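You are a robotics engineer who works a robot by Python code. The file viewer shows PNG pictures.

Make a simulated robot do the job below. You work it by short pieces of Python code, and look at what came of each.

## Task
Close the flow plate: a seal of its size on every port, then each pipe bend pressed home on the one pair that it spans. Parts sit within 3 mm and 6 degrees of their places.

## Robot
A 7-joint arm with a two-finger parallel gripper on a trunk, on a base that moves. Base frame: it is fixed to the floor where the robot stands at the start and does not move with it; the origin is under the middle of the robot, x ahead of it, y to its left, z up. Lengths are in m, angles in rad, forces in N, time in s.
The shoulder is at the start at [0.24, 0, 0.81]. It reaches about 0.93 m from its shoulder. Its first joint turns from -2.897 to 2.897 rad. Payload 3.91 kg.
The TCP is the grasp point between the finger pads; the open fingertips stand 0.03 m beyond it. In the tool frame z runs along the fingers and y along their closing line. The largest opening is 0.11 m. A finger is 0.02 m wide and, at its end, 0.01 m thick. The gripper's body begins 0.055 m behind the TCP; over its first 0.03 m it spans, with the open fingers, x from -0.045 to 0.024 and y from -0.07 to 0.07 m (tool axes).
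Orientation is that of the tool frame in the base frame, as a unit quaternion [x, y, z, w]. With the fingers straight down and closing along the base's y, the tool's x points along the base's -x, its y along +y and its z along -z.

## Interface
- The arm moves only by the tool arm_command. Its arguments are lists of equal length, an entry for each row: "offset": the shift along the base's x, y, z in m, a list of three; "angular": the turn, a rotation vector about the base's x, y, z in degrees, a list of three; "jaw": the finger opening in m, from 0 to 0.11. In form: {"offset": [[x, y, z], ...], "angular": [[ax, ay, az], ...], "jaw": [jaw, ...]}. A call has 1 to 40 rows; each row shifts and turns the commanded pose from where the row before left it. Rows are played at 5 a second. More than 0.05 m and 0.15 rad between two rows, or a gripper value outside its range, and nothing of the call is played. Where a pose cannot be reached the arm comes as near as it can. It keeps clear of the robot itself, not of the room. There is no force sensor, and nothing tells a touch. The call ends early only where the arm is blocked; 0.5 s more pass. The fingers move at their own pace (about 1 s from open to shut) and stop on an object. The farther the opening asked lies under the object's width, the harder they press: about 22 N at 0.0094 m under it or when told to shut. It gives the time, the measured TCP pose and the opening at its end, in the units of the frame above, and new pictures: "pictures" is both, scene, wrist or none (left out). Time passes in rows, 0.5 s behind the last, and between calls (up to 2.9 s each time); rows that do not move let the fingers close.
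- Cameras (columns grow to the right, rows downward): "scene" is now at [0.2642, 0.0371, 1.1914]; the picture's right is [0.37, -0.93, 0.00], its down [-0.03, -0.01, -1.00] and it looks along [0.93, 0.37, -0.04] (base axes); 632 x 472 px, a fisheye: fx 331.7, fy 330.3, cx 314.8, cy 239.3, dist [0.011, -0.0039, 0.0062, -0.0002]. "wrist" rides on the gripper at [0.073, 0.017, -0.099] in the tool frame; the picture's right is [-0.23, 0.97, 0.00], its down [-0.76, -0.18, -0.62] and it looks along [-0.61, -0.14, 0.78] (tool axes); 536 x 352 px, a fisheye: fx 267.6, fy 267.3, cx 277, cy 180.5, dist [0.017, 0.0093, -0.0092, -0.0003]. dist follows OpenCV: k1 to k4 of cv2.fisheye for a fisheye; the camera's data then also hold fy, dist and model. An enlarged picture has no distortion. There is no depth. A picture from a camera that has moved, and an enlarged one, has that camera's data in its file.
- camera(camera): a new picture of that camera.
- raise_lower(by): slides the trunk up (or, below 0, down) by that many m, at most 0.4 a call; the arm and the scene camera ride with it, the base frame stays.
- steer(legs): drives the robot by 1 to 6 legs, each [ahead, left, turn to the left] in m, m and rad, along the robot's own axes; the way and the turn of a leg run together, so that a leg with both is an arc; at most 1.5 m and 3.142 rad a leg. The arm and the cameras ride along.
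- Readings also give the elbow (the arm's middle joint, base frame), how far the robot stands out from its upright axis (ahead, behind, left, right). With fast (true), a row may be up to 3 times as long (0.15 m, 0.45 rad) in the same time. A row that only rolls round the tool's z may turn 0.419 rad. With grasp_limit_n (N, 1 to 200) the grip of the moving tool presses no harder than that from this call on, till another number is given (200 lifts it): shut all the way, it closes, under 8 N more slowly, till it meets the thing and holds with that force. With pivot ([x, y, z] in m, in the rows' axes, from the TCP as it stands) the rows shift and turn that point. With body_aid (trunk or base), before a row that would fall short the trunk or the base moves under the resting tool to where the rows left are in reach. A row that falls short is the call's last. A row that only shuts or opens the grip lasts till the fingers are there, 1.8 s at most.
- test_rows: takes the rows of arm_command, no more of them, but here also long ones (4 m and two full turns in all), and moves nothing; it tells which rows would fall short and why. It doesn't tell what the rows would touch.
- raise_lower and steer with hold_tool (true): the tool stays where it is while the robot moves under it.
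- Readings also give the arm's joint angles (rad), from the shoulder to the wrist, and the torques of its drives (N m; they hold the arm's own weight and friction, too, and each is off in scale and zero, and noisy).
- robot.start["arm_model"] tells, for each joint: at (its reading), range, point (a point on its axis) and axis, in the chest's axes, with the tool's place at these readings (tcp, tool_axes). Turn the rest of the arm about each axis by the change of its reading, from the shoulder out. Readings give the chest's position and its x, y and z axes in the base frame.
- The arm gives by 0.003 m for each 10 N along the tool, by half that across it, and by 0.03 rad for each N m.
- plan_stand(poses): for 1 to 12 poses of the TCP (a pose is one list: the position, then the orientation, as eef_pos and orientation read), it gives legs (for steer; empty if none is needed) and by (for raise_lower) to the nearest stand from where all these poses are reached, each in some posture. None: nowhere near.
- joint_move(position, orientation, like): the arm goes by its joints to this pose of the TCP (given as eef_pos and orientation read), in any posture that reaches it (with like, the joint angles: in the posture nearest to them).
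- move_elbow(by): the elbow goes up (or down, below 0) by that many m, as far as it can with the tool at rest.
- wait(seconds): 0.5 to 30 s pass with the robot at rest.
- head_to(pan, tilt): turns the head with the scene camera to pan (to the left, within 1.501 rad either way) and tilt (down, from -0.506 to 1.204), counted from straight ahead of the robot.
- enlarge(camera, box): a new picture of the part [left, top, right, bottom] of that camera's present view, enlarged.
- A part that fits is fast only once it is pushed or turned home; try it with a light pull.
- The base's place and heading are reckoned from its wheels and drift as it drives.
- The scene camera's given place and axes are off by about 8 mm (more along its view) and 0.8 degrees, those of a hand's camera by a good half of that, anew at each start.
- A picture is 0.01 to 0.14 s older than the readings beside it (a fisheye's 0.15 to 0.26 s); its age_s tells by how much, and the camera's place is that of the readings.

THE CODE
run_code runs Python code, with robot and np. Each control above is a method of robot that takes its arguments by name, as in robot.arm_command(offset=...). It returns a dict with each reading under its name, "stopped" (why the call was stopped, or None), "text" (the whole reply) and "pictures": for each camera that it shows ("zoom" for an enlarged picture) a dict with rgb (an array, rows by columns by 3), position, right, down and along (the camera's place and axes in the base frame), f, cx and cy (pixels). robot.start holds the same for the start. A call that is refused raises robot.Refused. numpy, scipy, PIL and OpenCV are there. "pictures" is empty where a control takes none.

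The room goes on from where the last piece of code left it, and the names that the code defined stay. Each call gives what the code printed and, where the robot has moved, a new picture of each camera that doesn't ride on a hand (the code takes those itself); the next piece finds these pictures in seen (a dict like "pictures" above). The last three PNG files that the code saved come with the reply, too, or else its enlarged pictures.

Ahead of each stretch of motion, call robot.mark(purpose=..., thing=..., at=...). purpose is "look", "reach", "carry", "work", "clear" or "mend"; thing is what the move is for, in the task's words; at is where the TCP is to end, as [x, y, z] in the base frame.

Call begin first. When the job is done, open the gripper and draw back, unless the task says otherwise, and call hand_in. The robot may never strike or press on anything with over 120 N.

Request:
begin()

```text
The code runs in /workdir/runs/start0.
time: 0.0
eef_pos: [0.5448, 0.1114, 0.9999]
orientation: [-0.001, 1.0, 0.0, 0.0]
finger_gap: 0.1102
joint angles: [0.819, 2.159, -0.855, 1.77, 2.374, -2.011, 1.363]
joint torques: [-0.44, 12.14, 9.1, -3.53, -0.05, 0.02, 0.05]
elbow: [0.4557, -0.1892, 1.0311]
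trunk travel left (down, up): [-0.325, 0.357]
robot x, y, heading: [-0.0019, 0.001, 0.0]
stands out: [0.589, 0.34, 0.34, 0.34]
chest position: [0.1395, -0.0, 0.8094]
chest axes: [[1.0, 0.0, 0.0], [0.0, 1.0, 0.0], [0.0, 0.0, 1.0]]
head pan, tilt: [0.375, 0.035]
at 0 s; pictures: scene
```

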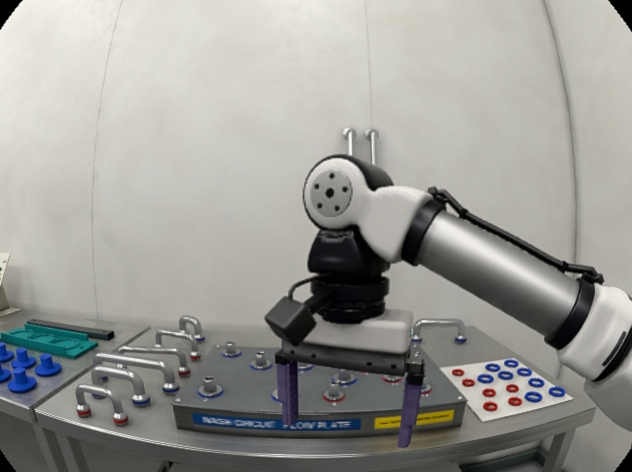

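```python
print(robot.start.keys())
print(robot.start['arm_model'])
print(robot.start['text'])
r=robot.camera(camera='wrist')
print(r['text'])
from PIL import Image
p=r['pictures']['wrist']
print({k:v for k,v in p.items() if k!='rgb'})
Image.fromarray(p['rgb']).save('w0.png')
r=robot.enlarge(camera='scene',box=[50,290,330,472])
Image.fromarray(r['pictures']['zoom']['rgb']).save('z0.png')
print({k:v for k,v in r['pictures']['zoom'].items() if k!='rgb'}, r['pictures']['zoom']['rgb'].shape)
r=robot.enlarge(camera='scene',box=[330,290,610,472])
Image.fromarray(r['pictures']['zoom']['rgb']).save('z1.png')
```

```text
dict_keys(['stopped', 'text', 'time', 'eef_pos', 'orientation', 'finger_gap', 'joint angles', 'joint torques', 'elbow', 'trunk travel left (down, up)', 'robot x, y, heading', 'stands out', 'chest position', 'chest axes', 'head pan, tilt', 'pictures', 'arm_model'])
{'at': [0.81943, 2.15897, -0.85608, 1.76889, 2.37452, -2.00992, 1.36345], 'range': [[-2.86234, 2.86234], [-1.15192, 2.16421], [-2.56563, 2.56563], [0.03491, 2.56563], [-2.86234, 2.86234], [-2.00713, 2.00713], [-3.00197, 3.00197]], 'point': [[0.1, 0.0, 0.1], [0.1, 0.0, 0.0], [0.1613, -0.0657, 0.0599], [0.3152, -0.1913, 0.219], [0.3584, -0.1049, 0.2909], [0.4039, 0.112, 0.3951], [0.4038, 0.112, 0.3251]], 'axis': [[0.0, 0.0, -1.0], [-0.7307, -0.6827, 0.0], [0.568, -0.608, 0.5548], [-0.765, -0.1413, 0.6284], [0.1859, 0.8857, 0.4254], [0.9787, -0.2052, -0.0004], [-0.0003, 0.0003, -1.0]], 'slides': [False, False, False, False, False, False, False], 'tcp': [0.4038, 0.112, 0.1901], 'tool_axes': [[-1.0, -0.0007, 0.0003], [-0.0007, 1.0, 0.0003], [-0.0003, 0.0003, -1.0]]}
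time: 0.0
eef_pos: [0.5448, 0.1114, 0.9999]
orientation: [-0.001, 1.0, 0.0, 0.0]
finger_gap: 0.1102
joint angles: [0.819, 2.159, -0.855, 1.77, 2.374, -2.011, 1.363]
joint torques: [-0.44, 12.14, 9.1, -3.53, -0.05, 0.02, 0.05]
elbow: [0.4557, -0.1892, 1.0311]
trunk travel left (down, up): [-0.325, 0.357]
robot x, y, heading: [-0.0019, 0.001, 0.0]
stands out: [0.589, 0.34, 0.34, 0.34]
chest position: [0.1395, -0.0, 0.8094]
chest axes: [[1.0, 0.0, 0.0], [0.0, 1.0, 0.0], [0.0, 0.0, 1.0]]
head pan, tilt: [0.375, 0.035]
taken
{'position': array([0.4702, 0.1295, 1.0988]), 'right': array([ 2.264e-01,  9.740e-01, -4.000e-04]), 'down': array([ 0.7623, -0.1769,  0.6225]), 'along': array([ 0.6063, -0.1413, -0.7826]), 'f': 267.6, 'cx': 277.0, 'cy': 180.5, 'fy': 267.3, 'dist': array([ 0.017 ,  0.0093, -0.0092, -0.0003]), 'model': 'fisheye', 'age_s': 0.209}
{'position': array([0.2642, 0.0371, 1.1914]), 'right': array([ 0.3663, -0.9305,  0.    ]), 'down': array([-0.0327, -0.0129, -0.9994]), 'along': array([ 0.9299,  0.3661, -0.0351]), 'f': 465.5, 'cx': 606.2, 'cy': 12.2, 'age_s': 0.203} (632, 632, 3)
at 0 s; pictures: w0.png, z0.png, z1.png
```

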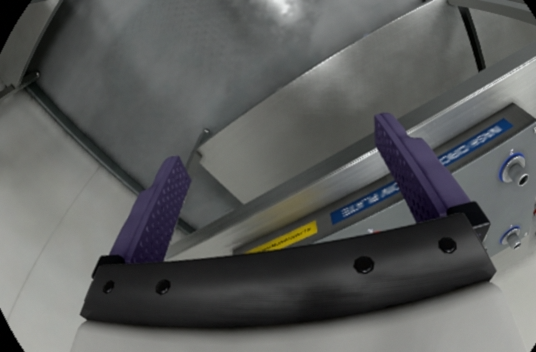

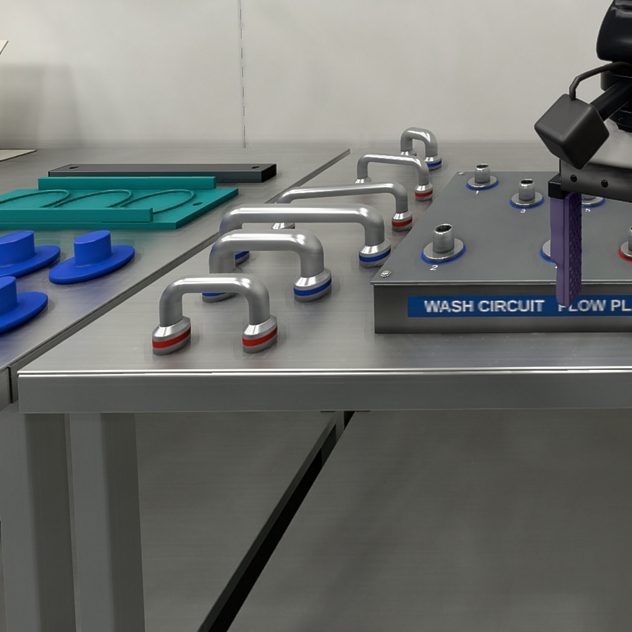

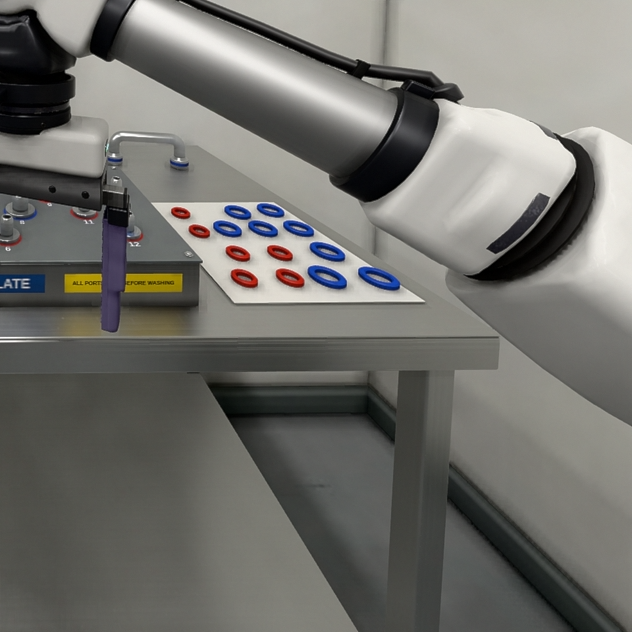

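```python
import cv2, pickle
from scipy.spatial.transform import Rotation as Rot
def ray(p,u,v):
    x=(u-p['cx'])/p['f']; y=(v-p['cy'])/p.get('fy',p['f'])
    if p.get('model')=='fisheye':
        k=p['dist']; td=np.hypot(x,y); t=td
        for _ in range(20):
            t=td/(1+k[0]*t**2+k[1]*t**4+k[2]*t**6+k[3]*t**8)
        s=np.sin(t)/td if td>1e-9 else 1
        d=np.array([x*s,y*s,np.cos(t)])
    else:
        d=np.array([x,y,1.]); d/=np.linalg.norm(d)
    w=d[0]*np.array(p['right'])+d[1]*np.array(p['down'])+d[2]*np.array(p['along'])
    return w/np.linalg.norm(w)
def proj(p,X):
    X=np.asarray(X,float); d=X-np.array(p['position'])
    x=d@np.array(p['right']); y=d@np.array(p['down']); z=d@np.array(p['along'])
    if p.get('model')=='fisheye':
        k=p['dist']; r=np.hypot(x,y); t=np.arctan2(r,z)
        td=t*(1+k[0]*t**2+k[1]*t**4+k[2]*t**6+k[3]*t**8)
        return np.stack([p['cx']+p['f']*x/r*td, p['cy']+p['fy']*y/r*td],-1)
    return np.stack([p['cx']+p['f']*x/z,p['cy']+p['f']*y/z],-1)
def hit(p,u,v,z):
    d=ray(p,u,v); o=np.array(p['position']); return o+d*(z-o[2])/d[2]
def tri(obs):
    A=np.zeros((3,3)); b=np.zeros(3)
    for p,u,v in obs:
        d=ray(p,u,v); M=np.eye(3)-np.outer(d,d); A+=M; b+=M@np.array(p['position'])
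    X=np.linalg.solve(A,b)
    return X,[float(np.linalg.norm(np.cross(X-np.array(p['position']),ray(p,u,v)))) for p,u,v in obs]
def zoom(cam,box,name=None):
    z=robot.enlarge(camera=cam,box=[int(b) for b in box])['pictures']['zoom']
    if name: Image.fromarray(z['rgb']).save(name)
    return z
np.set_printoptions(precision=4,suppress=True,linewidth=160)
W0=p
S0=robot.start['pictures']['scene']
za=zoom('scene',[160,320,300,460],'z0.png')
zb=zoom('scene',[340,320,480,460],'z1.png')
zc=zoom('wrist',[400,70,536,270],'z2.png')
```

```text
at 0 s; pictures: z0.png, z1.png, z2.png
```

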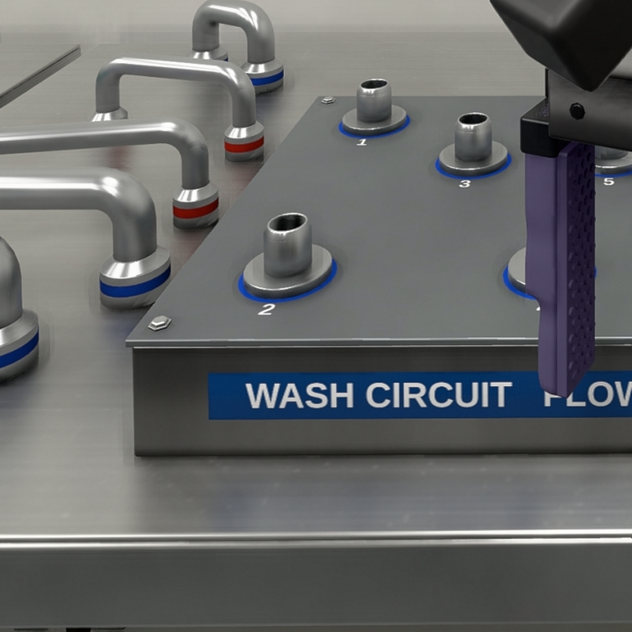

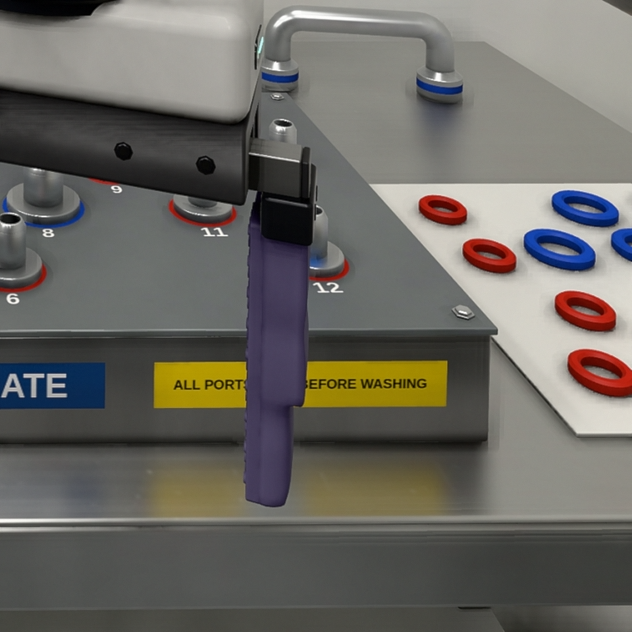

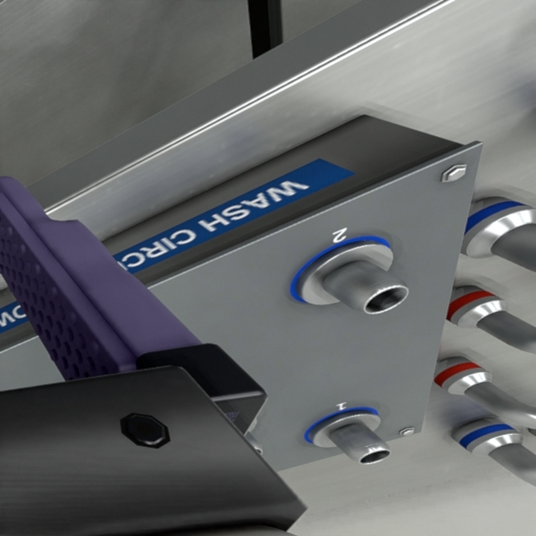

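```python
for n,a,b in [('bolt',(160,323),(454,173)),('p2',(288,221),(386,299)),('p1',(373,83),(374,456)),('bolt2',(327,100),(406,431)),('corner',(126,342),(482,142)),('foot',(135,455),(365,115))]:
    print(n,tri([(za,*a),(zc,*b)]))
```

```text
bolt (array([0.6359, 0.4349, 0.8843]), [0.008349735006813054, 0.00834973500681297])
p2 (array([0.684 , 0.3985, 0.9184]), [0.008619310767411405, 0.008619310767411395])
p1 (array([0.8688, 0.4847, 0.9122]), [0.010798303311033552, 0.010798303311033305])
bolt2 (array([0.8928, 0.5442, 0.8827]), [0.01100103796212496, 0.011001037962125022])
corner (array([0.6228, 0.4427, 0.8808]), [0.008216217348546205, 0.008216217348546473])
foot (array([0.6227, 0.4366, 0.8284]), [0.007949866243980462, 0.007949866243980478])
at 0 s; pictures: none, as the robot has not moved
```

```python
h=0.375
A=np.array([np.cos(h),np.sin(h)]); L=np.array([-np.sin(h),np.cos(h)])
def al(X): return np.array([X[:2]@A,X[:2]@L,X[2]])
for n,p_,uv,z in [('plate FL',za,(126,342),.88),('plate FR',zb,(497,332),.88),('bolt BL',za,(327,100),.882),('bolt BR',zb,(279,96),.882),('edge',za,(0,537),.83),('edge',zb,(630,520),.83),
  ('bend front L',S0,(84,416),.83),('bend front R',S0,(121,424),.83),('bend back',za,(262,88),.83),('bendR',zb,(440,98),.83),('seal far',S0,(510,363),.83),('seal near R',S0,(557,393),.83),('seal near',S0,(490,407),.83),('tableFL',S0,(34,412),.83),('tableFR',S0,(594,410),.83)]:
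    print(n,al(hit(p_,*uv,z)))
```

```text
plate FL [0.7555 0.1943 0.88  ]
plate FR [ 0.7583 -0.3383  0.88  ]
bolt BL [1.0612 0.1913 0.882 ]
bolt BR [ 1.0648 -0.3293  0.882 ]
edge [0.6972 0.2205 0.83  ]
edge [ 0.701  -0.3676  0.83  ]
bend front L [0.7242 0.3863 0.83  ]
bend front R [0.7283 0.2979 0.83  ]
bend back [1.2257 0.3046 0.83  ]
bendR [ 1.1953 -0.5227  0.83  ]
seal far [ 0.9976 -0.589   0.83  ]
seal near R [ 0.7969 -0.5994  0.83  ]
seal near [ 0.8005 -0.4182  0.83  ]
tableFL [0.6862 0.4983 0.83  ]
tableFR [ 0.6944 -0.6256  0.83  ]
at 0 s; pictures: none, as the robot has not moved
```

```python
LOG={}
LOG['S0']=dict(S0); 
robot.mark(purpose='look',thing='flow plate',at=[0.545,0.111,1.33])
r=robot.raise_lower(by=0.33)
print(r['text'])
r=robot.head_to(pan=0.30,tilt=0.75)
print(r['text'])
S1=r['pictures']['scene']; print({k:v for k,v in S1.items() if k!='rgb'})
R1=r
```

```text
time: 4.6
eef_pos: [0.5444, 0.1115, 1.329]
orientation: [-0.001, 1.0, 0.0, 0.0]
finger_gap: 0.1102
joint angles: [0.82, 2.155, -0.857, 1.773, 2.374, -2.009, 1.365]
joint torques: [-0.71, 12.67, 9.43, -3.81, 0.04, -0.07, 0.01]
elbow: [0.4569, -0.1953, 1.3596]
trunk travel left (down, up): [-0.655, 0.027]
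robot x, y, heading: [-0.0019, 0.001, 0.0]
stands out: [0.589, 0.34, 0.34, 0.34]
chest position: [0.1406, 0.0, 1.1403]
chest axes: [[1.0, 0.0, -0.0001], [0.0, 1.0, 0.0], [0.0001, 0.0, 1.0]]
head pan, tilt: [0.375, 0.035]
time: 6.0
eef_pos: [0.5446, 0.1116, 1.3289]
orientation: [-0.001, 1.0, 0.0, 0.0]
finger_gap: 0.1102
joint angles: [0.819, 2.157, -0.855, 1.77, 2.374, -2.011, 1.365]
joint torques: [-0.28, 12.31, 9.02, -3.68, -0.05, 0.01, 0.05]
elbow: [0.4576, -0.1905, 1.3595]
trunk travel left (down, up): [-0.655, 0.027]
robot x, y, heading: [-0.0019, 0.001, 0.0]
stands out: [0.589, 0.34, 0.34, 0.34]
chest position: [0.1405, 0.0, 1.1403]
chest axes: [[1.0, 0.0, 0.0], [0.0, 1.0, 0.0], [0.0, 0.0, 1.0]]
head pan, tilt: [0.298, 0.749]
{'position': array([0.2565, 0.0267, 1.45  ]), 'right': array([ 0.2948, -0.9555,  0.    ]), 'down': array([-0.6506, -0.2008, -0.7324]), 'along': array([ 0.6998,  0.2159, -0.6809]), 'f': 331.7, 'cx': 314.8, 'cy': 239.3, 'fy': 330.3, 'dist': array([ 0.011 , -0.0039,  0.0062, -0.0002]), 'model': 'fisheye', 'age_s': 0.2}
at 6 s; pictures: scene
```

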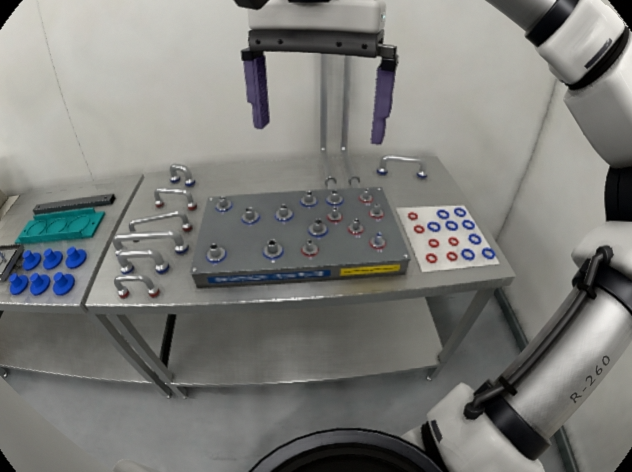

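```python
z1a=zoom('scene',[185,165,315,295],'z0.png')
z1b=zoom('scene',[290,165,420,295],'z1.png')
z1c=zoom('scene',[90,155,240,305],'z2.png')
z1d=zoom('scene',[370,140,510,280],'z3.png')
Image.fromarray(np.hstack([z1a['rgb'],z1b['rgb']])).save('a.png')
Image.fromarray(np.hstack([z1c['rgb'],z1d['rgb']])).save('b.png')
```

```text
at 6 s; pictures: z3.png, a.png, b.png
```

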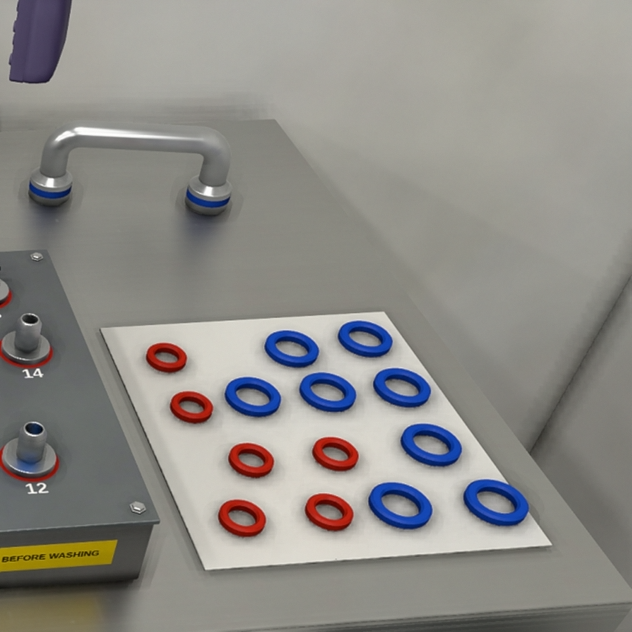

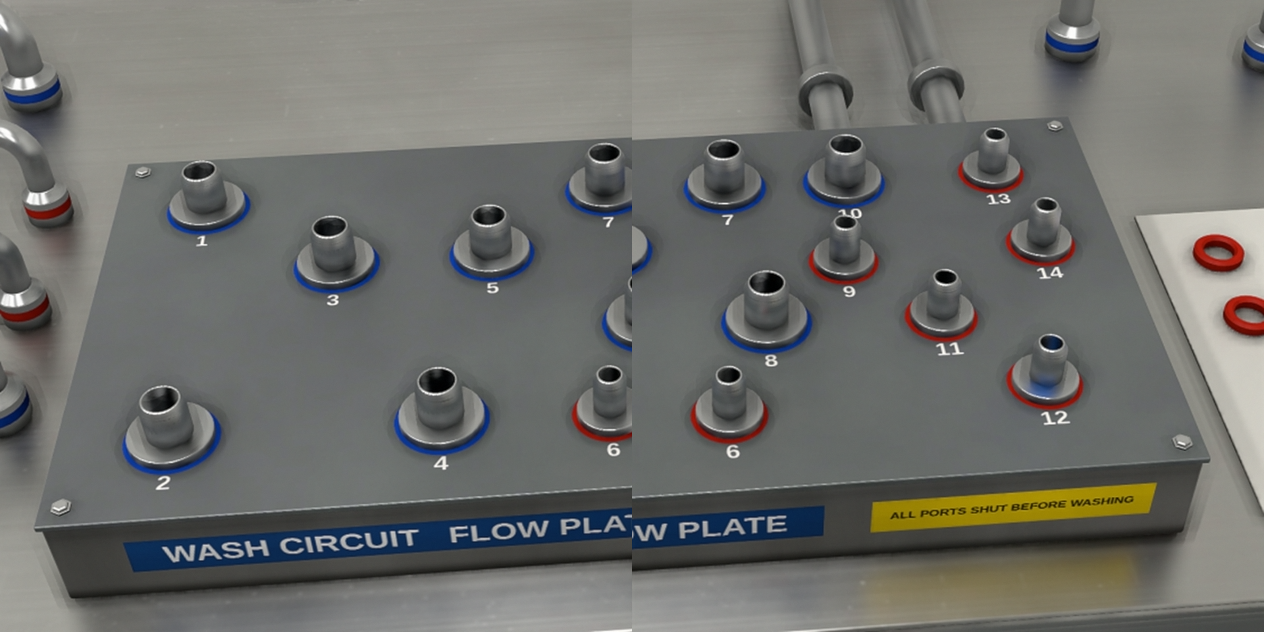

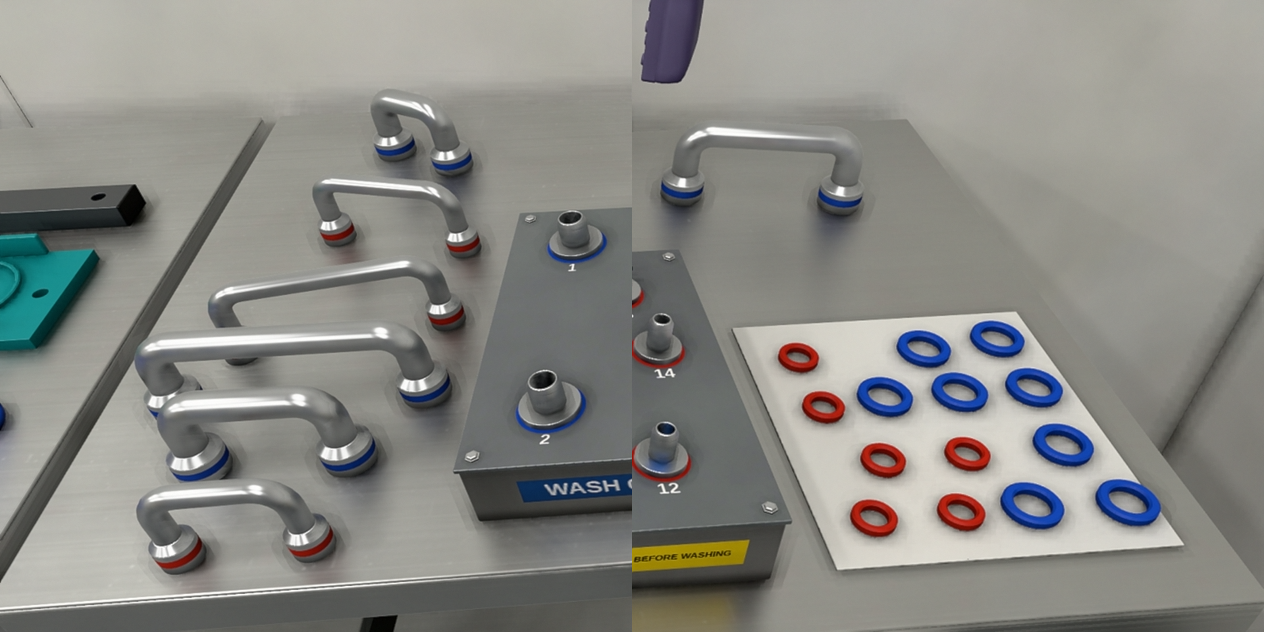

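```python
for n,a,b in [('bolt',(za,160,323),(z1a,61,507)),('p2',(za,288,221),(z1a,160,399)),('p1',(za,373,83),(z1a,199,171)),('p3',(za,472,118),(z1a,330,227)),('bolt2',(za,327,100),(z1a,143,172)),('corner',(za,126,342),(z1a,35,527)),('foot',(za,135,455),(z1a,72,597)),
   ('boltFR',(zb,463,311),(z1b,551,441)),('boltBR',(zb,279,96),(z1b,423,126)),('p14',(zb,283,123),(z1b,415,205)),('seal',(zb,443,207),(z1d,166,355)),('seal',(zb,585,307),(z1d,251,457))]:
    X,e=tri([a,b]); print(n,X,al(X),np.round(e[0],4))
ptop={1:(z1a,199,171),2:(z1a,160,399),3:(z1a,330,227),4:(z1a,437,380),5:(z1a,488,215),6:(z1a,609,375),7:(z1a,604,154),8:(z1b,134,283),9:(z1b,213,223),10:(z1b,214,145),11:(z1b,313,277),12:(z1b,419,343),13:(z1b,363,135),14:(z1b,415,205)}
```

```text
bolt [0.6527 0.4527 0.8798] [0.7732 0.1822 0.8798] 0.0035
p2 [0.7123 0.4236 0.9092] [0.818  0.1333 0.9092] 0.0031
p1 [0.8907 0.4993 0.9141] [1.0116 0.1383 0.9141] 0.0033
p3 [0.8677 0.4017 0.911 ] [0.9545 0.056  0.911 ] 0.0031
bolt2 [0.9131 0.5585 0.8852] [1.0542 0.1852 0.8852] 0.0037
corner [0.6395 0.4606 0.876 ] [0.7638 0.1943 0.876 ] 0.0038
foot [0.642  0.4582 0.8177] [0.7652 0.1912 0.8177] 0.0041
boltFR [ 0.8615 -0.0251  0.8701] [ 0.7924 -0.3389  0.8701] 0.0001
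boltBR [1.1206 0.084  0.8786] [ 1.0735 -0.3323  0.8786] 0.0001
p14 [0.998  0.0738 0.9048] [ 0.9556 -0.2969  0.9048] 0.0007
seal [ 1.1009 -0.0349  0.818 ] [ 1.0116 -0.4357  0.818 ] 0.0003
seal [ 0.9984 -0.1073  0.8143] [ 0.8898 -0.4656  0.8143] 0.0007
at 6 s; pictures: none, as the robot has not moved
```

```python
from scipy.optimize import least_squares
def corr(p,x):
    q=dict(p); Rm=np.stack([p['right'],p['down'],p['along']],1)
    u,s,vt=np.linalg.svd(Rm); Rm=u@vt
    q['position']=np.array(p['position'])+Rm@x[:3]
    R2=Rm@Rot.from_rotvec(x[3:6]).as_matrix()
    q['right'],q['down'],q['along']=R2.T
    return q
pairs=[('b',(za,160,323),(z1a,61,507)),('t',(za,288,221),(z1a,160,399)),('t',(za,373,83),(z1a,199,171)),('t',(za,472,118),(z1a,330,227)),('b',(za,327,100),(z1a,143,172)),('c',(za,126,342),(z1a,35,527)),('f',(za,135,455),(z1a,72,597)),
   ('b',(zb,463,311),(z1b,551,441)),('b',(zb,279,96),(z1b,423,126)),('t',(zb,283,123),(z1b,415,205)),('c',(zb,497,332),(z1b,578,460)),('s',(zb,443,207),(z1d,166,355)),('s',(zb,585,307),(z1d,251,457)),('s',(zb,490,253),(z1d,191,405)),('s',(zb,585,205),(z1d,292,346))]
keys='btcfs'
def res(x):
    out=[]
    for k,a,b in pairs:
        z=x[6+keys.index(k)]
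        out+=list((hit(corr(a[0],x),*a[1:],z)-hit(corr(b[0],x),*b[1:],z))[:2]/0.001)
    out+=list(x[:3]/0.006)+list(x[3:6]/0.01)
    return np.array(out)
s=least_squares(res,np.r_[np.zeros(6),.88,.91,.877,.82,.825]); print(s.x, np.round(s.fun,1))
xs=s.x.copy()
PT={k:hit(corr(v[0],xs),v[1],v[2],xs[7]) for k,v in ptop.items()}
for k in PT: print(k,PT[k],al(PT[k]))
blue=[1,2,3,4,5,7,8,10]; red=[6,9,11,12,13,14]
import itertools
for grp in (blue,red):
    print(sorted([(round(1000*np.linalg.norm(PT[a]-PT[b]),1),a,b) for a,b in itertools.combinations(grp,2)]))
bends={'R1':[(z1c,178,547),(z1c,311,536)],'B1':[(z1c,199,457),(z1c,348,450)],'B2':[(z1c,174,401),(z1c,425,383)],'R2':[(z1c,239,343),(z1c,446,311)],'R3':[(z1c,338,229),(z1c,463,240)],'B3':[(z1c,394,142),(z1c,452,158)],'B4':[(z1d,50,187),(z1d,208,195)]}
for k,v in bends.items():
    e=[hit(corr(a[0],xs),a[1],a[2],xs[9]+0.012) for a in v]
    print(k,al(e[0]),al(e[1]),round(1000*np.linalg.norm(e[0]-e[1]),1))
```

```text
[ 0.0008  0.0076  0.0002 -0.015  -0.0068 -0.0045  0.8671  0.8963  0.8628  0.8059  0.8123] [ 0.3 -0.4  0.2 -0.3  0.2  0.6 -0.2  0.9 -1.2 -0.   0.1  0.1 -0.2  0.2  0.3  1.   0.9 -0.9 -0.8  0.7  0.   1.  -0.1 -0.6 -0.2 -0.2 -0.1 -0.7  0.1 -0.1  0.1
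  1.3  0.  -1.5 -0.7 -0.4]
1 [0.8779 0.4991 0.8963] [0.9997 0.1429 0.8963]
2 [0.698  0.4206 0.8963] [0.8036 0.1357 0.8963]
3 [0.8525 0.3993 0.8963] [0.9395 0.0593 0.8963]
4 [0.7538 0.2903 0.8963] [ 0.8077 -0.0059  0.8963]
5 [0.8906 0.3158 0.8963] [ 0.9444 -0.0323  0.8963]
6 [0.7842 0.2062 0.8963] [ 0.8053 -0.0954  0.8963]
7 [0.9684 0.27   0.8963] [ 1.     -0.1035  0.8963]
8 [0.8592 0.2091 0.8963] [ 0.8761 -0.1201  0.8963]
9 [0.9229 0.1816 0.8963] [ 0.9252 -0.1691  0.8963]
10 [0.9962 0.2007 0.8963] [ 1.0004 -0.1782  0.8963]
11 [0.8936 0.1169 0.8963] [ 0.8743 -0.2185  0.8963]
12 [0.8582 0.0525 0.8963] [ 0.8178 -0.2655  0.8963]
13 [1.0336 0.1164 0.8963] [ 1.0044 -0.2703  0.8963]
14 [0.9741 0.0743 0.8963] [ 0.9337 -0.2877  0.8963]
[(np.float64(74.7), 7, 10), (np.float64(90.3), 5, 7), (np.float64(91.7), 3, 5), (np.float64(103.0), 1, 3), (np.float64(111.2), 5, 8), (np.float64(125.0), 7, 8), (np.float64(133.1), 4, 8), (np.float64(137.2), 8, 10), (np.float64(139.2), 4, 5), (np.float64(141.7), 2, 4), (np.float64(147.0), 3, 4), (np.float64(155.9), 2, 3), (np.float64(156.3), 5, 10), (np.float64(173.7), 3, 7), (np.float64(183.7), 1, 5), (np.float64(190.3), 3, 8), (np.float64(196.3), 1, 2), (np.float64(215.6), 4, 7), (np.float64(219.2), 2, 5), (np.float64(242.9), 1, 4), (np.float64(245.2), 3, 10), (np.float64(246.3), 1, 7), (np.float64(258.5), 4, 10), (np.float64(265.9), 2, 8), (np.float64(290.6), 1, 8), (np.float64(309.5), 2, 7), (np.float64(321.0), 1, 10), (np.float64(370.5), 2, 10)]
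[(np.float64(71.0), 9, 11), (np.float64(72.9), 13, 14), (np.float64(73.5), 11, 12), (np.float64(91.1), 11, 14), (np.float64(118.0), 12, 14), (np.float64(118.9), 9, 14), (np.float64(128.5), 9, 13), (np.float64(140.0), 11, 13), (np.float64(140.8), 6, 9), (np.float64(141.2), 6, 11), (np.float64(144.3), 9, 12), (np.float64(170.6), 6, 12), (np.float64(186.7), 12, 13), (np.float64(231.2), 6, 14), (np.float64(265.1), 6, 13)]
R1 [0.731  0.3983 0.8179] [0.7343 0.3065 0.8179] 91.9
B1 [0.8168 0.4162 0.8179] [0.8161 0.3035 0.8179] 112.7
B2 [0.8796 0.4597 0.8179] [0.8864 0.2612 0.8179] 198.6
R2 [0.9466 0.432  0.8179] [0.9764 0.2639 0.8179] 170.7
R3 [1.1054 0.3948 0.8179] [1.0794 0.2705 0.8179] 127.0
B3 [1.258  0.3804 0.8179] [1.2225 0.3117 0.8179] 77.3
B4 [ 1.2339 -0.3799  0.8179] [ 1.2095 -0.5259  0.8179] 148.1
at 6 s; pictures: none, as the robot has not moved
```

```python
z1e=zoom('scene',[380,255,530,405],'z0.png')
z1f=zoom('scene',[70,280,220,430],'z1.png')
z1g=zoom('scene',[220,272,520,472],'z2.png')
```

```text
at 6 s; pictures: z0.png, z1.png, z2.png
```

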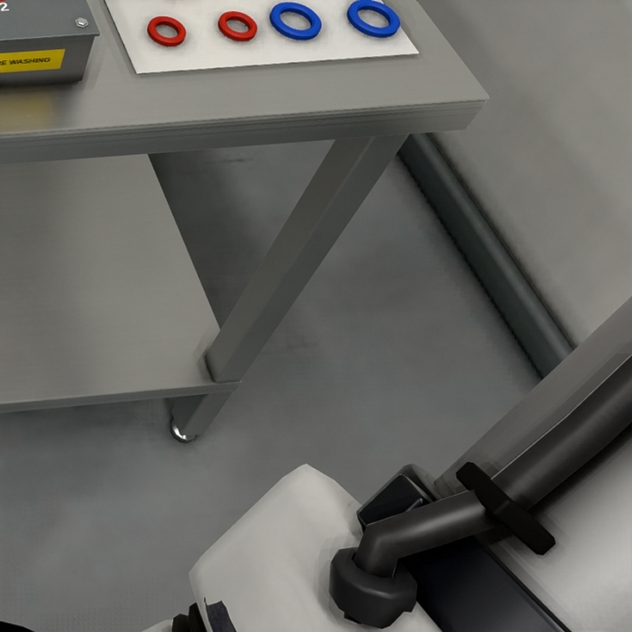

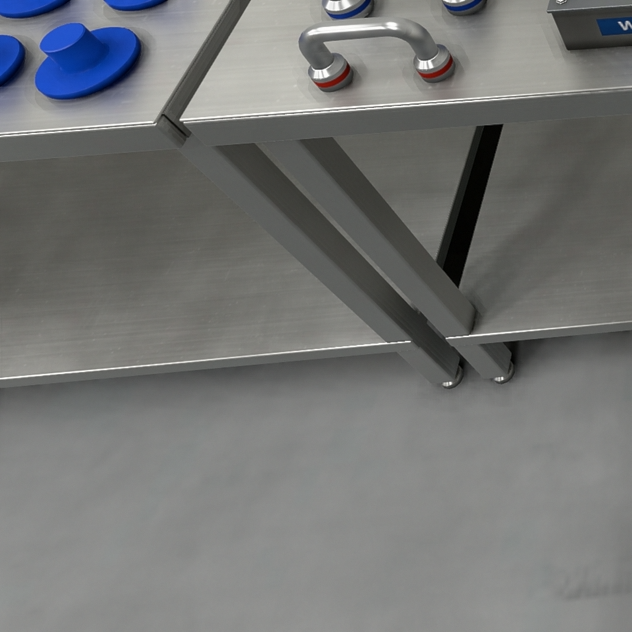

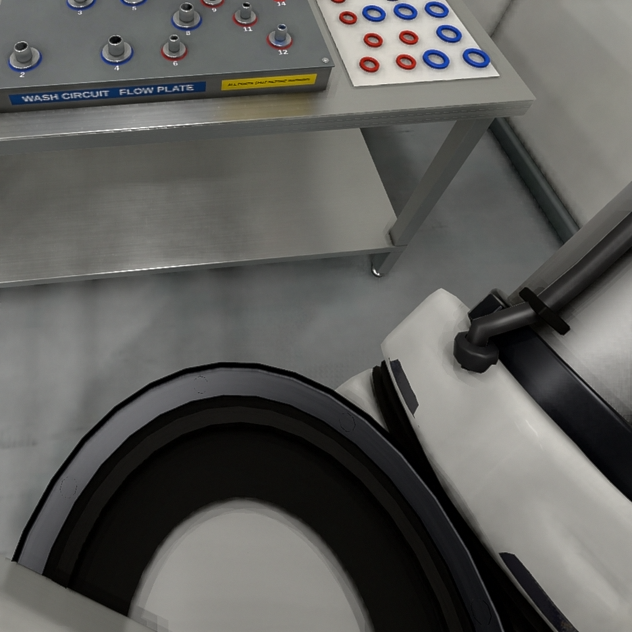

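```python
for n,p_,uv,z in [('footR',z1e,(183,440),0),('footL',z1f,(502,382),0),('wall',z1e,(535,385),0),('wall',z1e,(398,155),0),('tabFR',z1e,(489,98),.81),('tabFL',z1f,(183,122),.81),('shelfR',z1e,(243,381),.22),('shelfL',z1f,(450,338),.22)]:
    print(n,al(hit(corr(p_,xs),*uv,z)))
AM=robot.start['arm_model']
q0=np.array(AM['at']); QR=np.array(AM['range']); PP=np.array(AM['point']); AX=np.array(AM['axis']); AX/=np.linalg.norm(AX,axis=1)[:,None]
def fk(q,allp=False):
    Rm=np.eye(3); t=np.zeros(3); pts=[]
    for i in range(7):
        pts.append(Rm@PP[i]+t)
        Ri=Rot.from_rotvec(AX[i]*(q[i]-q0[i])).as_matrix()
        t=Rm@(PP[i]-Ri@PP[i])+t; Rm=Rm@Ri
    P=Rm@np.array(AM['tcp'])+t; T=Rm@np.array(AM['tool_axes']).T
    return (P,T,pts) if allp else (P,T)
P,T,pts=fk(np.zeros(7),True); print(P,T,np.array(pts))
def Rdown(yaw): # yaw 0: tool x = -X, y=+Y
    return Rot.from_rotvec([0,0,yaw]).as_matrix()@np.diag([-1.,1,-1])
def quat(Rm): return Rot.from_matrix(Rm).as_quat()
def fromal(a,l,z): return np.array([a*A[0]+l*L[0],a*A[1]+l*L[1],z])
poses=[list(fromal(a,l,z))+list(quat(Rdown(h))) for a,l,z in [(1.0,.143,.9),(.80,.136,.9),(.818,-.265,.9),(1.0,-.27,.9),(1.0,-.6,.84),(.8,-.6,.84),(.8,-.42,.84),(1.22,-.45,.88),(1.22,-.45,.98)]]
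print(robot.plan_stand(poses=[[float(v) for v in p] for p in poses])['text'])
```

```text
footR [ 0.7569 -0.6401  0.    ]
footL [0.7317 0.4967 0.    ]
wall [ 0.7981 -1.1819 -0.    ]
wall [ 1.2074 -1.1861  0.    ]
tabFR [ 0.7161 -0.6621  0.81  ]
tabFL [0.6895 0.5116 0.81  ]
shelfR [ 0.7433 -0.6524  0.22  ]
shelfL [0.7194 0.497  0.22  ]
[ 0.1001  0.0001 -0.9251] [[-1.     -0.0001 -0.    ]
 [-0.0001  1.      0.    ]
 [ 0.      0.     -1.    ]] [[ 0.1     0.      0.1   ]
 [ 0.1     0.      0.    ]
 [ 0.1    -0.0001 -0.108 ]
 [ 0.1353 -0.0001 -0.36  ]
 [ 0.1001  0.     -0.4752]
 [ 0.1001  0.     -0.7201]
 [ 0.1001  0.0001 -0.7901]]
legs: None
by: None
at 6 s; pictures: scene
```

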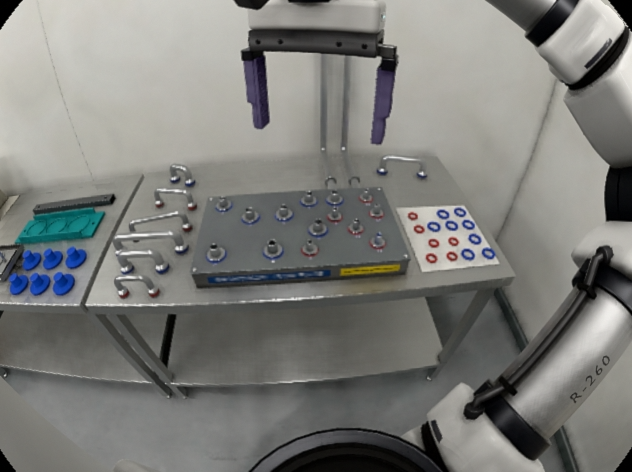

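```python
def ik(Pc,Tc,qs):
    def f(q):
        P,T=fk(q); return np.r_[(P-Pc)*10,Rot.from_matrix(T@Tc.T).as_rotvec(),(q-qs)*0.002]
    s=least_squares(f,np.clip(qs,QR[:,0]+.06,QR[:,1]-.06),bounds=(QR[:,0]+.05,QR[:,1]-.05))
    return s.x,np.linalg.norm(s.fun[:6])
def chk(sh,hd,zc,pts):
    S=fromal(sh[0],sh[1],zc); Rc=Rot.from_rotvec([0,0,hd]).as_matrix(); C=S-Rc@np.array([.1,0,0])
    for n,a,l,z,yw in pts:
        q,e=ik(Rc.T@(fromal(a,l,z)-C),Rc.T@Rdown(hd+yw),q0)
        print(n,np.round(q,2),round(e,4))
chk((.55,-.30),.398,1.14,[('p1',1.0,.143,.9,0),('p2',.8,.136,.9,0),('p12',.818,-.265,.9,0),('p12up',.818,-.265,.97,0),('p6',.805,-.095,.9,0),('s',1.0,-.6,.84,0),('s',.8,-.63,.84,0),('s',.8,-.42,.84,0),('B4',1.222,-.453,.885,1.4),('B4',1.222,-.453,.885,-1.74),('B4',1.222,-.453,.98,-1.74)])
print()
chk((.59,.10),.398,1.14,[('B3',1.24,.346,.885,1.1),('B3',1.24,.346,.885,-2.0),('R1',.733,.352,.885,1.57),('R1',.733,.352,.885,-1.57),('1-2',.9,.14,.96,0),('6-12',.81,-.18,.96,1.57),('6-12',.81,-.18,.96,-1.57)])
```

```text
p1 [-0.15  1.56 -1.65  1.21  1.59 -1.49  1.36] 0.0
p2 [-0.13  1.57 -1.66  1.8   1.55 -1.49  1.93] 0.0
p12 [ 1.18  1.2  -1.58  2.52  1.4  -1.89  1.33] 0.0713
p12up [ 1.12  1.41 -1.39  2.52  1.69 -1.82  1.4 ] 0.0718
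p6 [ 0.54  1.58 -1.69  2.39  1.49 -1.49  1.86] 0.0
s [ 1.41  1.55 -1.79  1.61  1.54 -1.35  0.21] 0.0
s [ 1.94  1.67 -1.89  2.08  1.5  -1.24  0.14] 0.0
s [ 1.66  1.69 -1.96  2.5   1.32 -1.25  0.86] 0.0
B4 [ 0.65  1.53 -1.65  0.8   1.59 -1.48 -1.25] 0.0
B4 [ 0.64  1.53 -1.66  0.8   1.61 -1.48  1.89] 0.0
B4 [ 0.65  1.66 -1.62  0.8   1.67 -1.6   1.89] 0.0

B3 [ 0.03  1.52 -1.64  0.74  1.59 -1.49 -0.39] 0.0
B3 [ 0.03  1.53 -1.66  0.74  1.61 -1.48  2.71] 0.0
R1 [ 0.21  1.58 -1.75  2.5   1.43 -1.45  0.73] 0.0
R1 [ 0.16  2.11 -2.1   2.34  2.22 -0.7   2.95] 0.4658
1-2 [ 1.12  1.67 -1.52  2.44  1.67 -1.52  1.32] 0.0
6-12 [ 2.08  1.58 -1.5   2.3   1.63 -1.62 -1.34] 0.0
6-12 [ 2.08  1.69 -1.55  2.3   1.67 -1.51  1.79] 0.0
at 6 s; pictures: none, as the robot has not moved
```

```python
robot.mark(purpose='reach',thing='seals',at=[0.786,0.167,1.329])
r=robot.steer(legs=[[0.2945,-0.2105,0.398]])
print(r['text'])
S2pre=r['pictures']['scene']
r=robot.head_to(pan=0.0,tilt=0.95)
print(r['text'])
S2=r['pictures']['scene']; R2=r
```

```text
time: 8.8
eef_pos: [0.7888, 0.1572, 1.3308]
orientation: [-0.19, 0.982, 0.0, -0.001]
finger_gap: 0.1102
joint angles: [0.819, 2.157, -0.855, 1.77, 2.374, -2.011, 1.365]
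joint torques: [-0.37, 12.12, 9.08, -3.58, -0.08, 0.02, 0.05]
elbow: [0.8225, -0.1567, 1.3619]
trunk travel left (down, up): [-0.655, 0.027]
robot x, y, heading: [0.3244, -0.1487, 0.381]
stands out: [0.588, 0.34, 0.34, 0.34]
chest position: [0.4559, -0.0962, 1.1411]
chest axes: [[0.9284, 0.3716, 0.0002], [-0.3716, 0.9284, 0.0], [-0.0002, -0.0001, 1.0]]
head pan, tilt: [0.298, 0.749]
time: 10.0
eef_pos: [0.7892, 0.1573, 1.3306]
orientation: [-0.19, 0.982, 0.0, -0.001]
finger_gap: 0.1102
joint angles: [0.819, 2.157, -0.855, 1.77, 2.374, -2.011, 1.365]
joint torques: [-0.22, 12.13, 9.02, -3.7, -0.07, 0.02, 0.05]
elbow: [0.8225, -0.1567, 1.3619]
trunk travel left (down, up): [-0.655, 0.027]
robot x, y, heading: [0.3246, -0.1488, 0.381]
stands out: [0.589, 0.34, 0.34, 0.34]
chest position: [0.4563, -0.0961, 1.1411]
chest axes: [[0.9283, 0.3718, 0.0], [-0.3718, 0.9283, 0.0], [0.0, 0.0, 1.0]]
head pan, tilt: [0.0, 0.949]
at 10 s; pictures: scene
```

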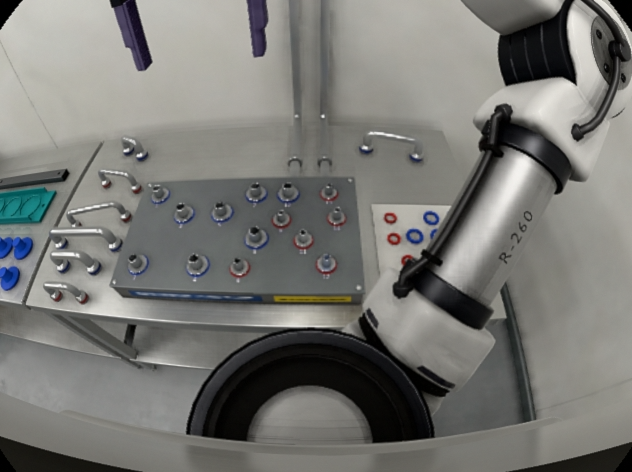

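```python
T2=[zoom('scene',b) for b in ([112,172,217,277],[180,175,285,280],[255,175,360,280],[340,115,445,220],[360,185,465,290],[100,215,205,320],[275,215,380,320],[40,190,145,295],[80,120,185,225],[30,225,135,330])]
Image.fromarray(np.hstack([T2[0]['rgb'],T2[1]['rgb']])).save('a.png')
Image.fromarray(np.hstack([T2[2]['rgb'],T2[4]['rgb']])).save('b.png')
W2=robot.camera(camera='wrist')['pictures']['wrist']
Image.fromarray(W2['rgb']).resize((1072,704)).save('c.png')
```

```text
at 10 s; pictures: a.png, b.png, c.png
```

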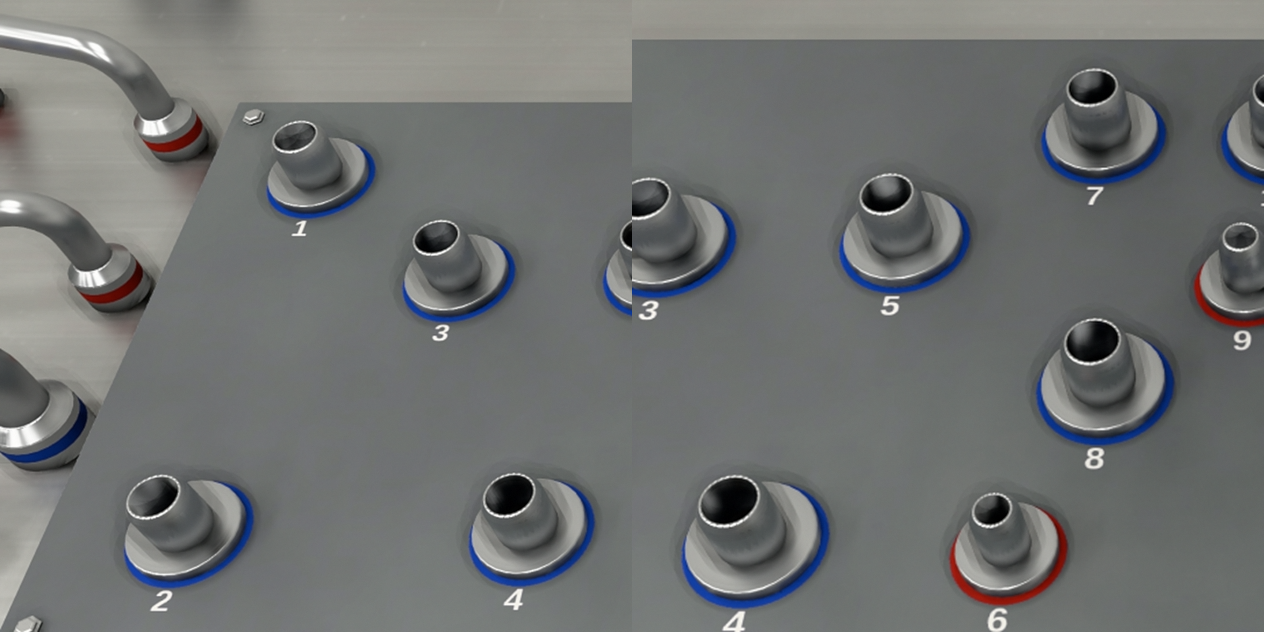

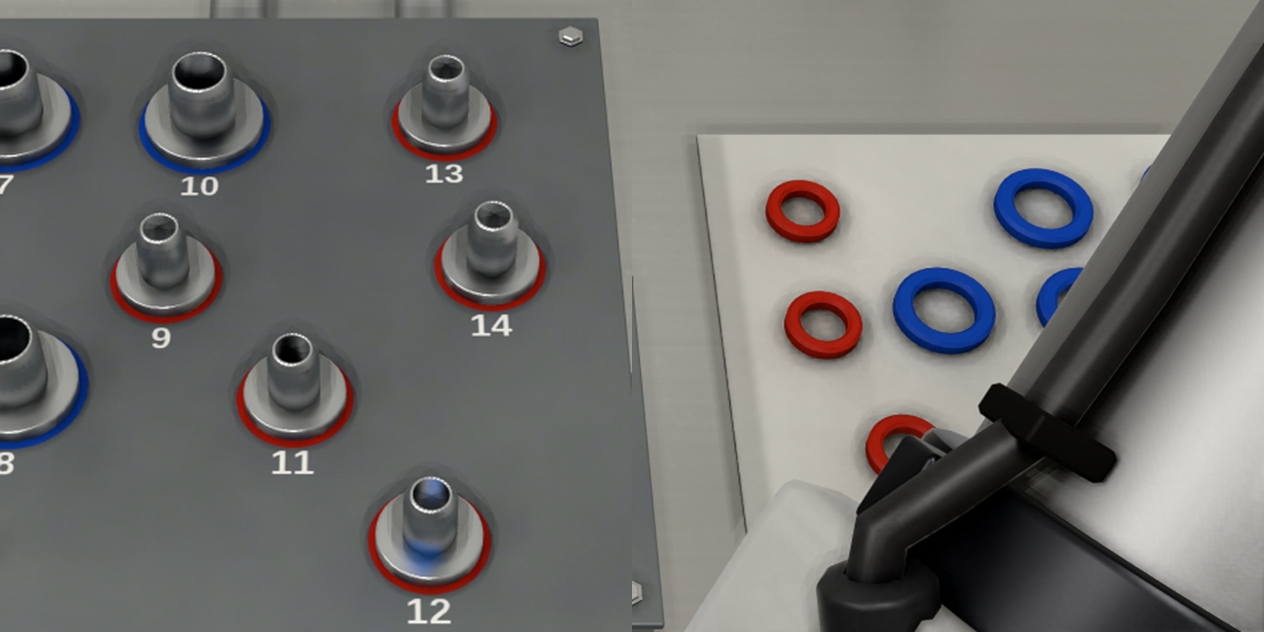

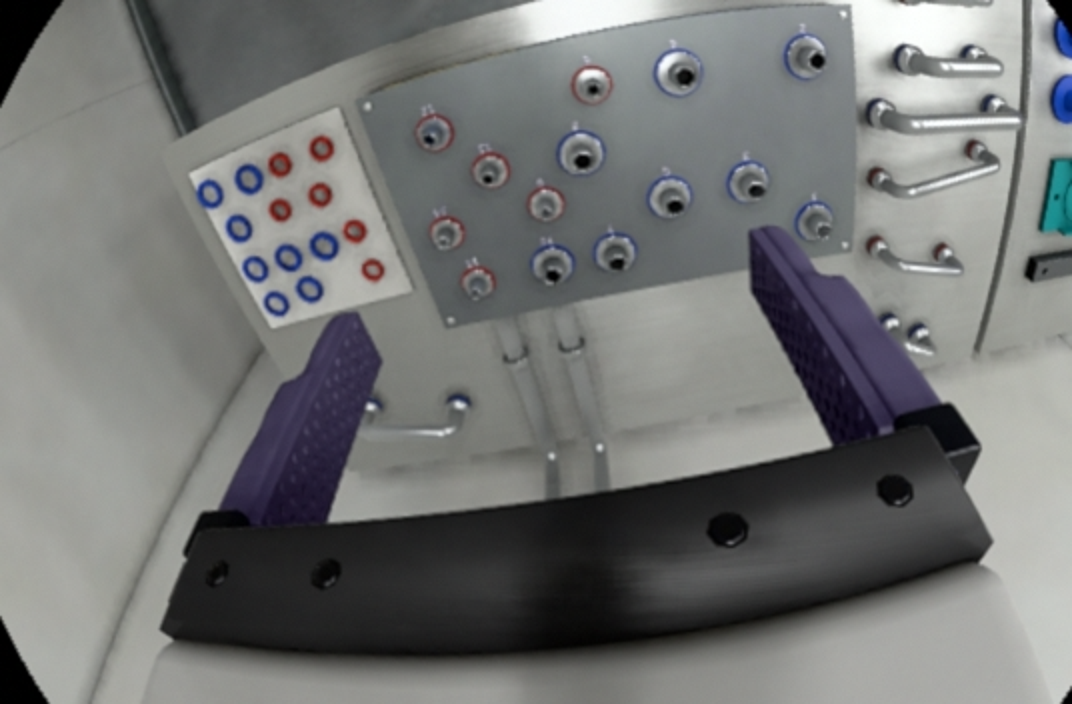

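```python
def toolpose(r): return np.array(r['eef_pos']),Rot.from_quat(r['orientation']).as_matrix()
fL=zoom('wrist',[120,140,220,240]); fR=zoom('wrist',[350,100,450,200])
P_,T_=toolpose(R2)
def draw(p,pts,col=(0,255,0),img=None,rad=2):
    im=np.ascontiguousarray(p['rgb']).copy() if img is None else img
    for uv in np.atleast_2d(proj(p,pts)):
        if np.all(np.abs(uv)<5000): cv2.circle(im,(int(round(uv[0]*16)),int(round(uv[1]*16))),rad*16,col,-1,cv2.LINE_AA,4)
    return im
g=R2['finger_gap']/2
tips=np.array([[x,s*(g+dy),z] for s in(-1,1) for x in(-.01,.01) for dy in (0,.01) for z in (.03,0)])
Image.fromarray(np.hstack([draw(fL,tips@T_.T+P_),draw(fR,tips@T_.T+P_)])).save('a.png')
sL=zoom('scene',[90,0,180,90]); sR=zoom('scene',[215,0,305,90])
Image.fromarray(np.hstack([draw(sL,tips@T_.T+P_),draw(sR,tips@T_.T+P_)])).save('b.png')
wz=zoom('wrist',[90,60,200,170]); wz2=zoom('wrist',[200,40,310,150])
Image.fromarray(np.hstack([wz['rgb'],wz2['rgb']])).save('c.png')
print({k:v for k,v in wz.items() if k!='rgb'}); print({k:v for k,v in W2.items() if k!='rgb'})
print(T_.T@(W2['position']-P_), T_.T@np.stack([W2['right'],W2['down'],W2['along']],1))
```

```text
{'position': array([0.7155, 0.1459, 1.4294]), 'right': array([-0.1518,  0.9884,  0.0002]), 'down': array([0.7736, 0.1187, 0.6224]), 'along': array([ 0.6152,  0.0946, -0.7827]), 'f': 883.7, 'cx': 797.2, 'cy': 542.8, 'age_s': 0.184}
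{'position': array([0.7155, 0.1459, 1.4294]), 'right': array([-0.1518,  0.9884,  0.0002]), 'down': array([0.7736, 0.1187, 0.6224]), 'along': array([ 0.6152,  0.0946, -0.7827]), 'f': 267.6, 'cx': 277.0, 'cy': 180.5, 'fy': 267.3, 'dist': array([ 0.017 ,  0.0093, -0.0092, -0.0003]), 'model': 'fisheye', 'age_s': 0.184}
[ 0.0728  0.017  -0.0987] [[-0.2278 -0.7608 -0.6076]
 [ 0.9737 -0.1782 -0.142 ]
 [-0.0003 -0.624   0.7815]]
at 10 s; pictures: a.png, b.png, c.png
```

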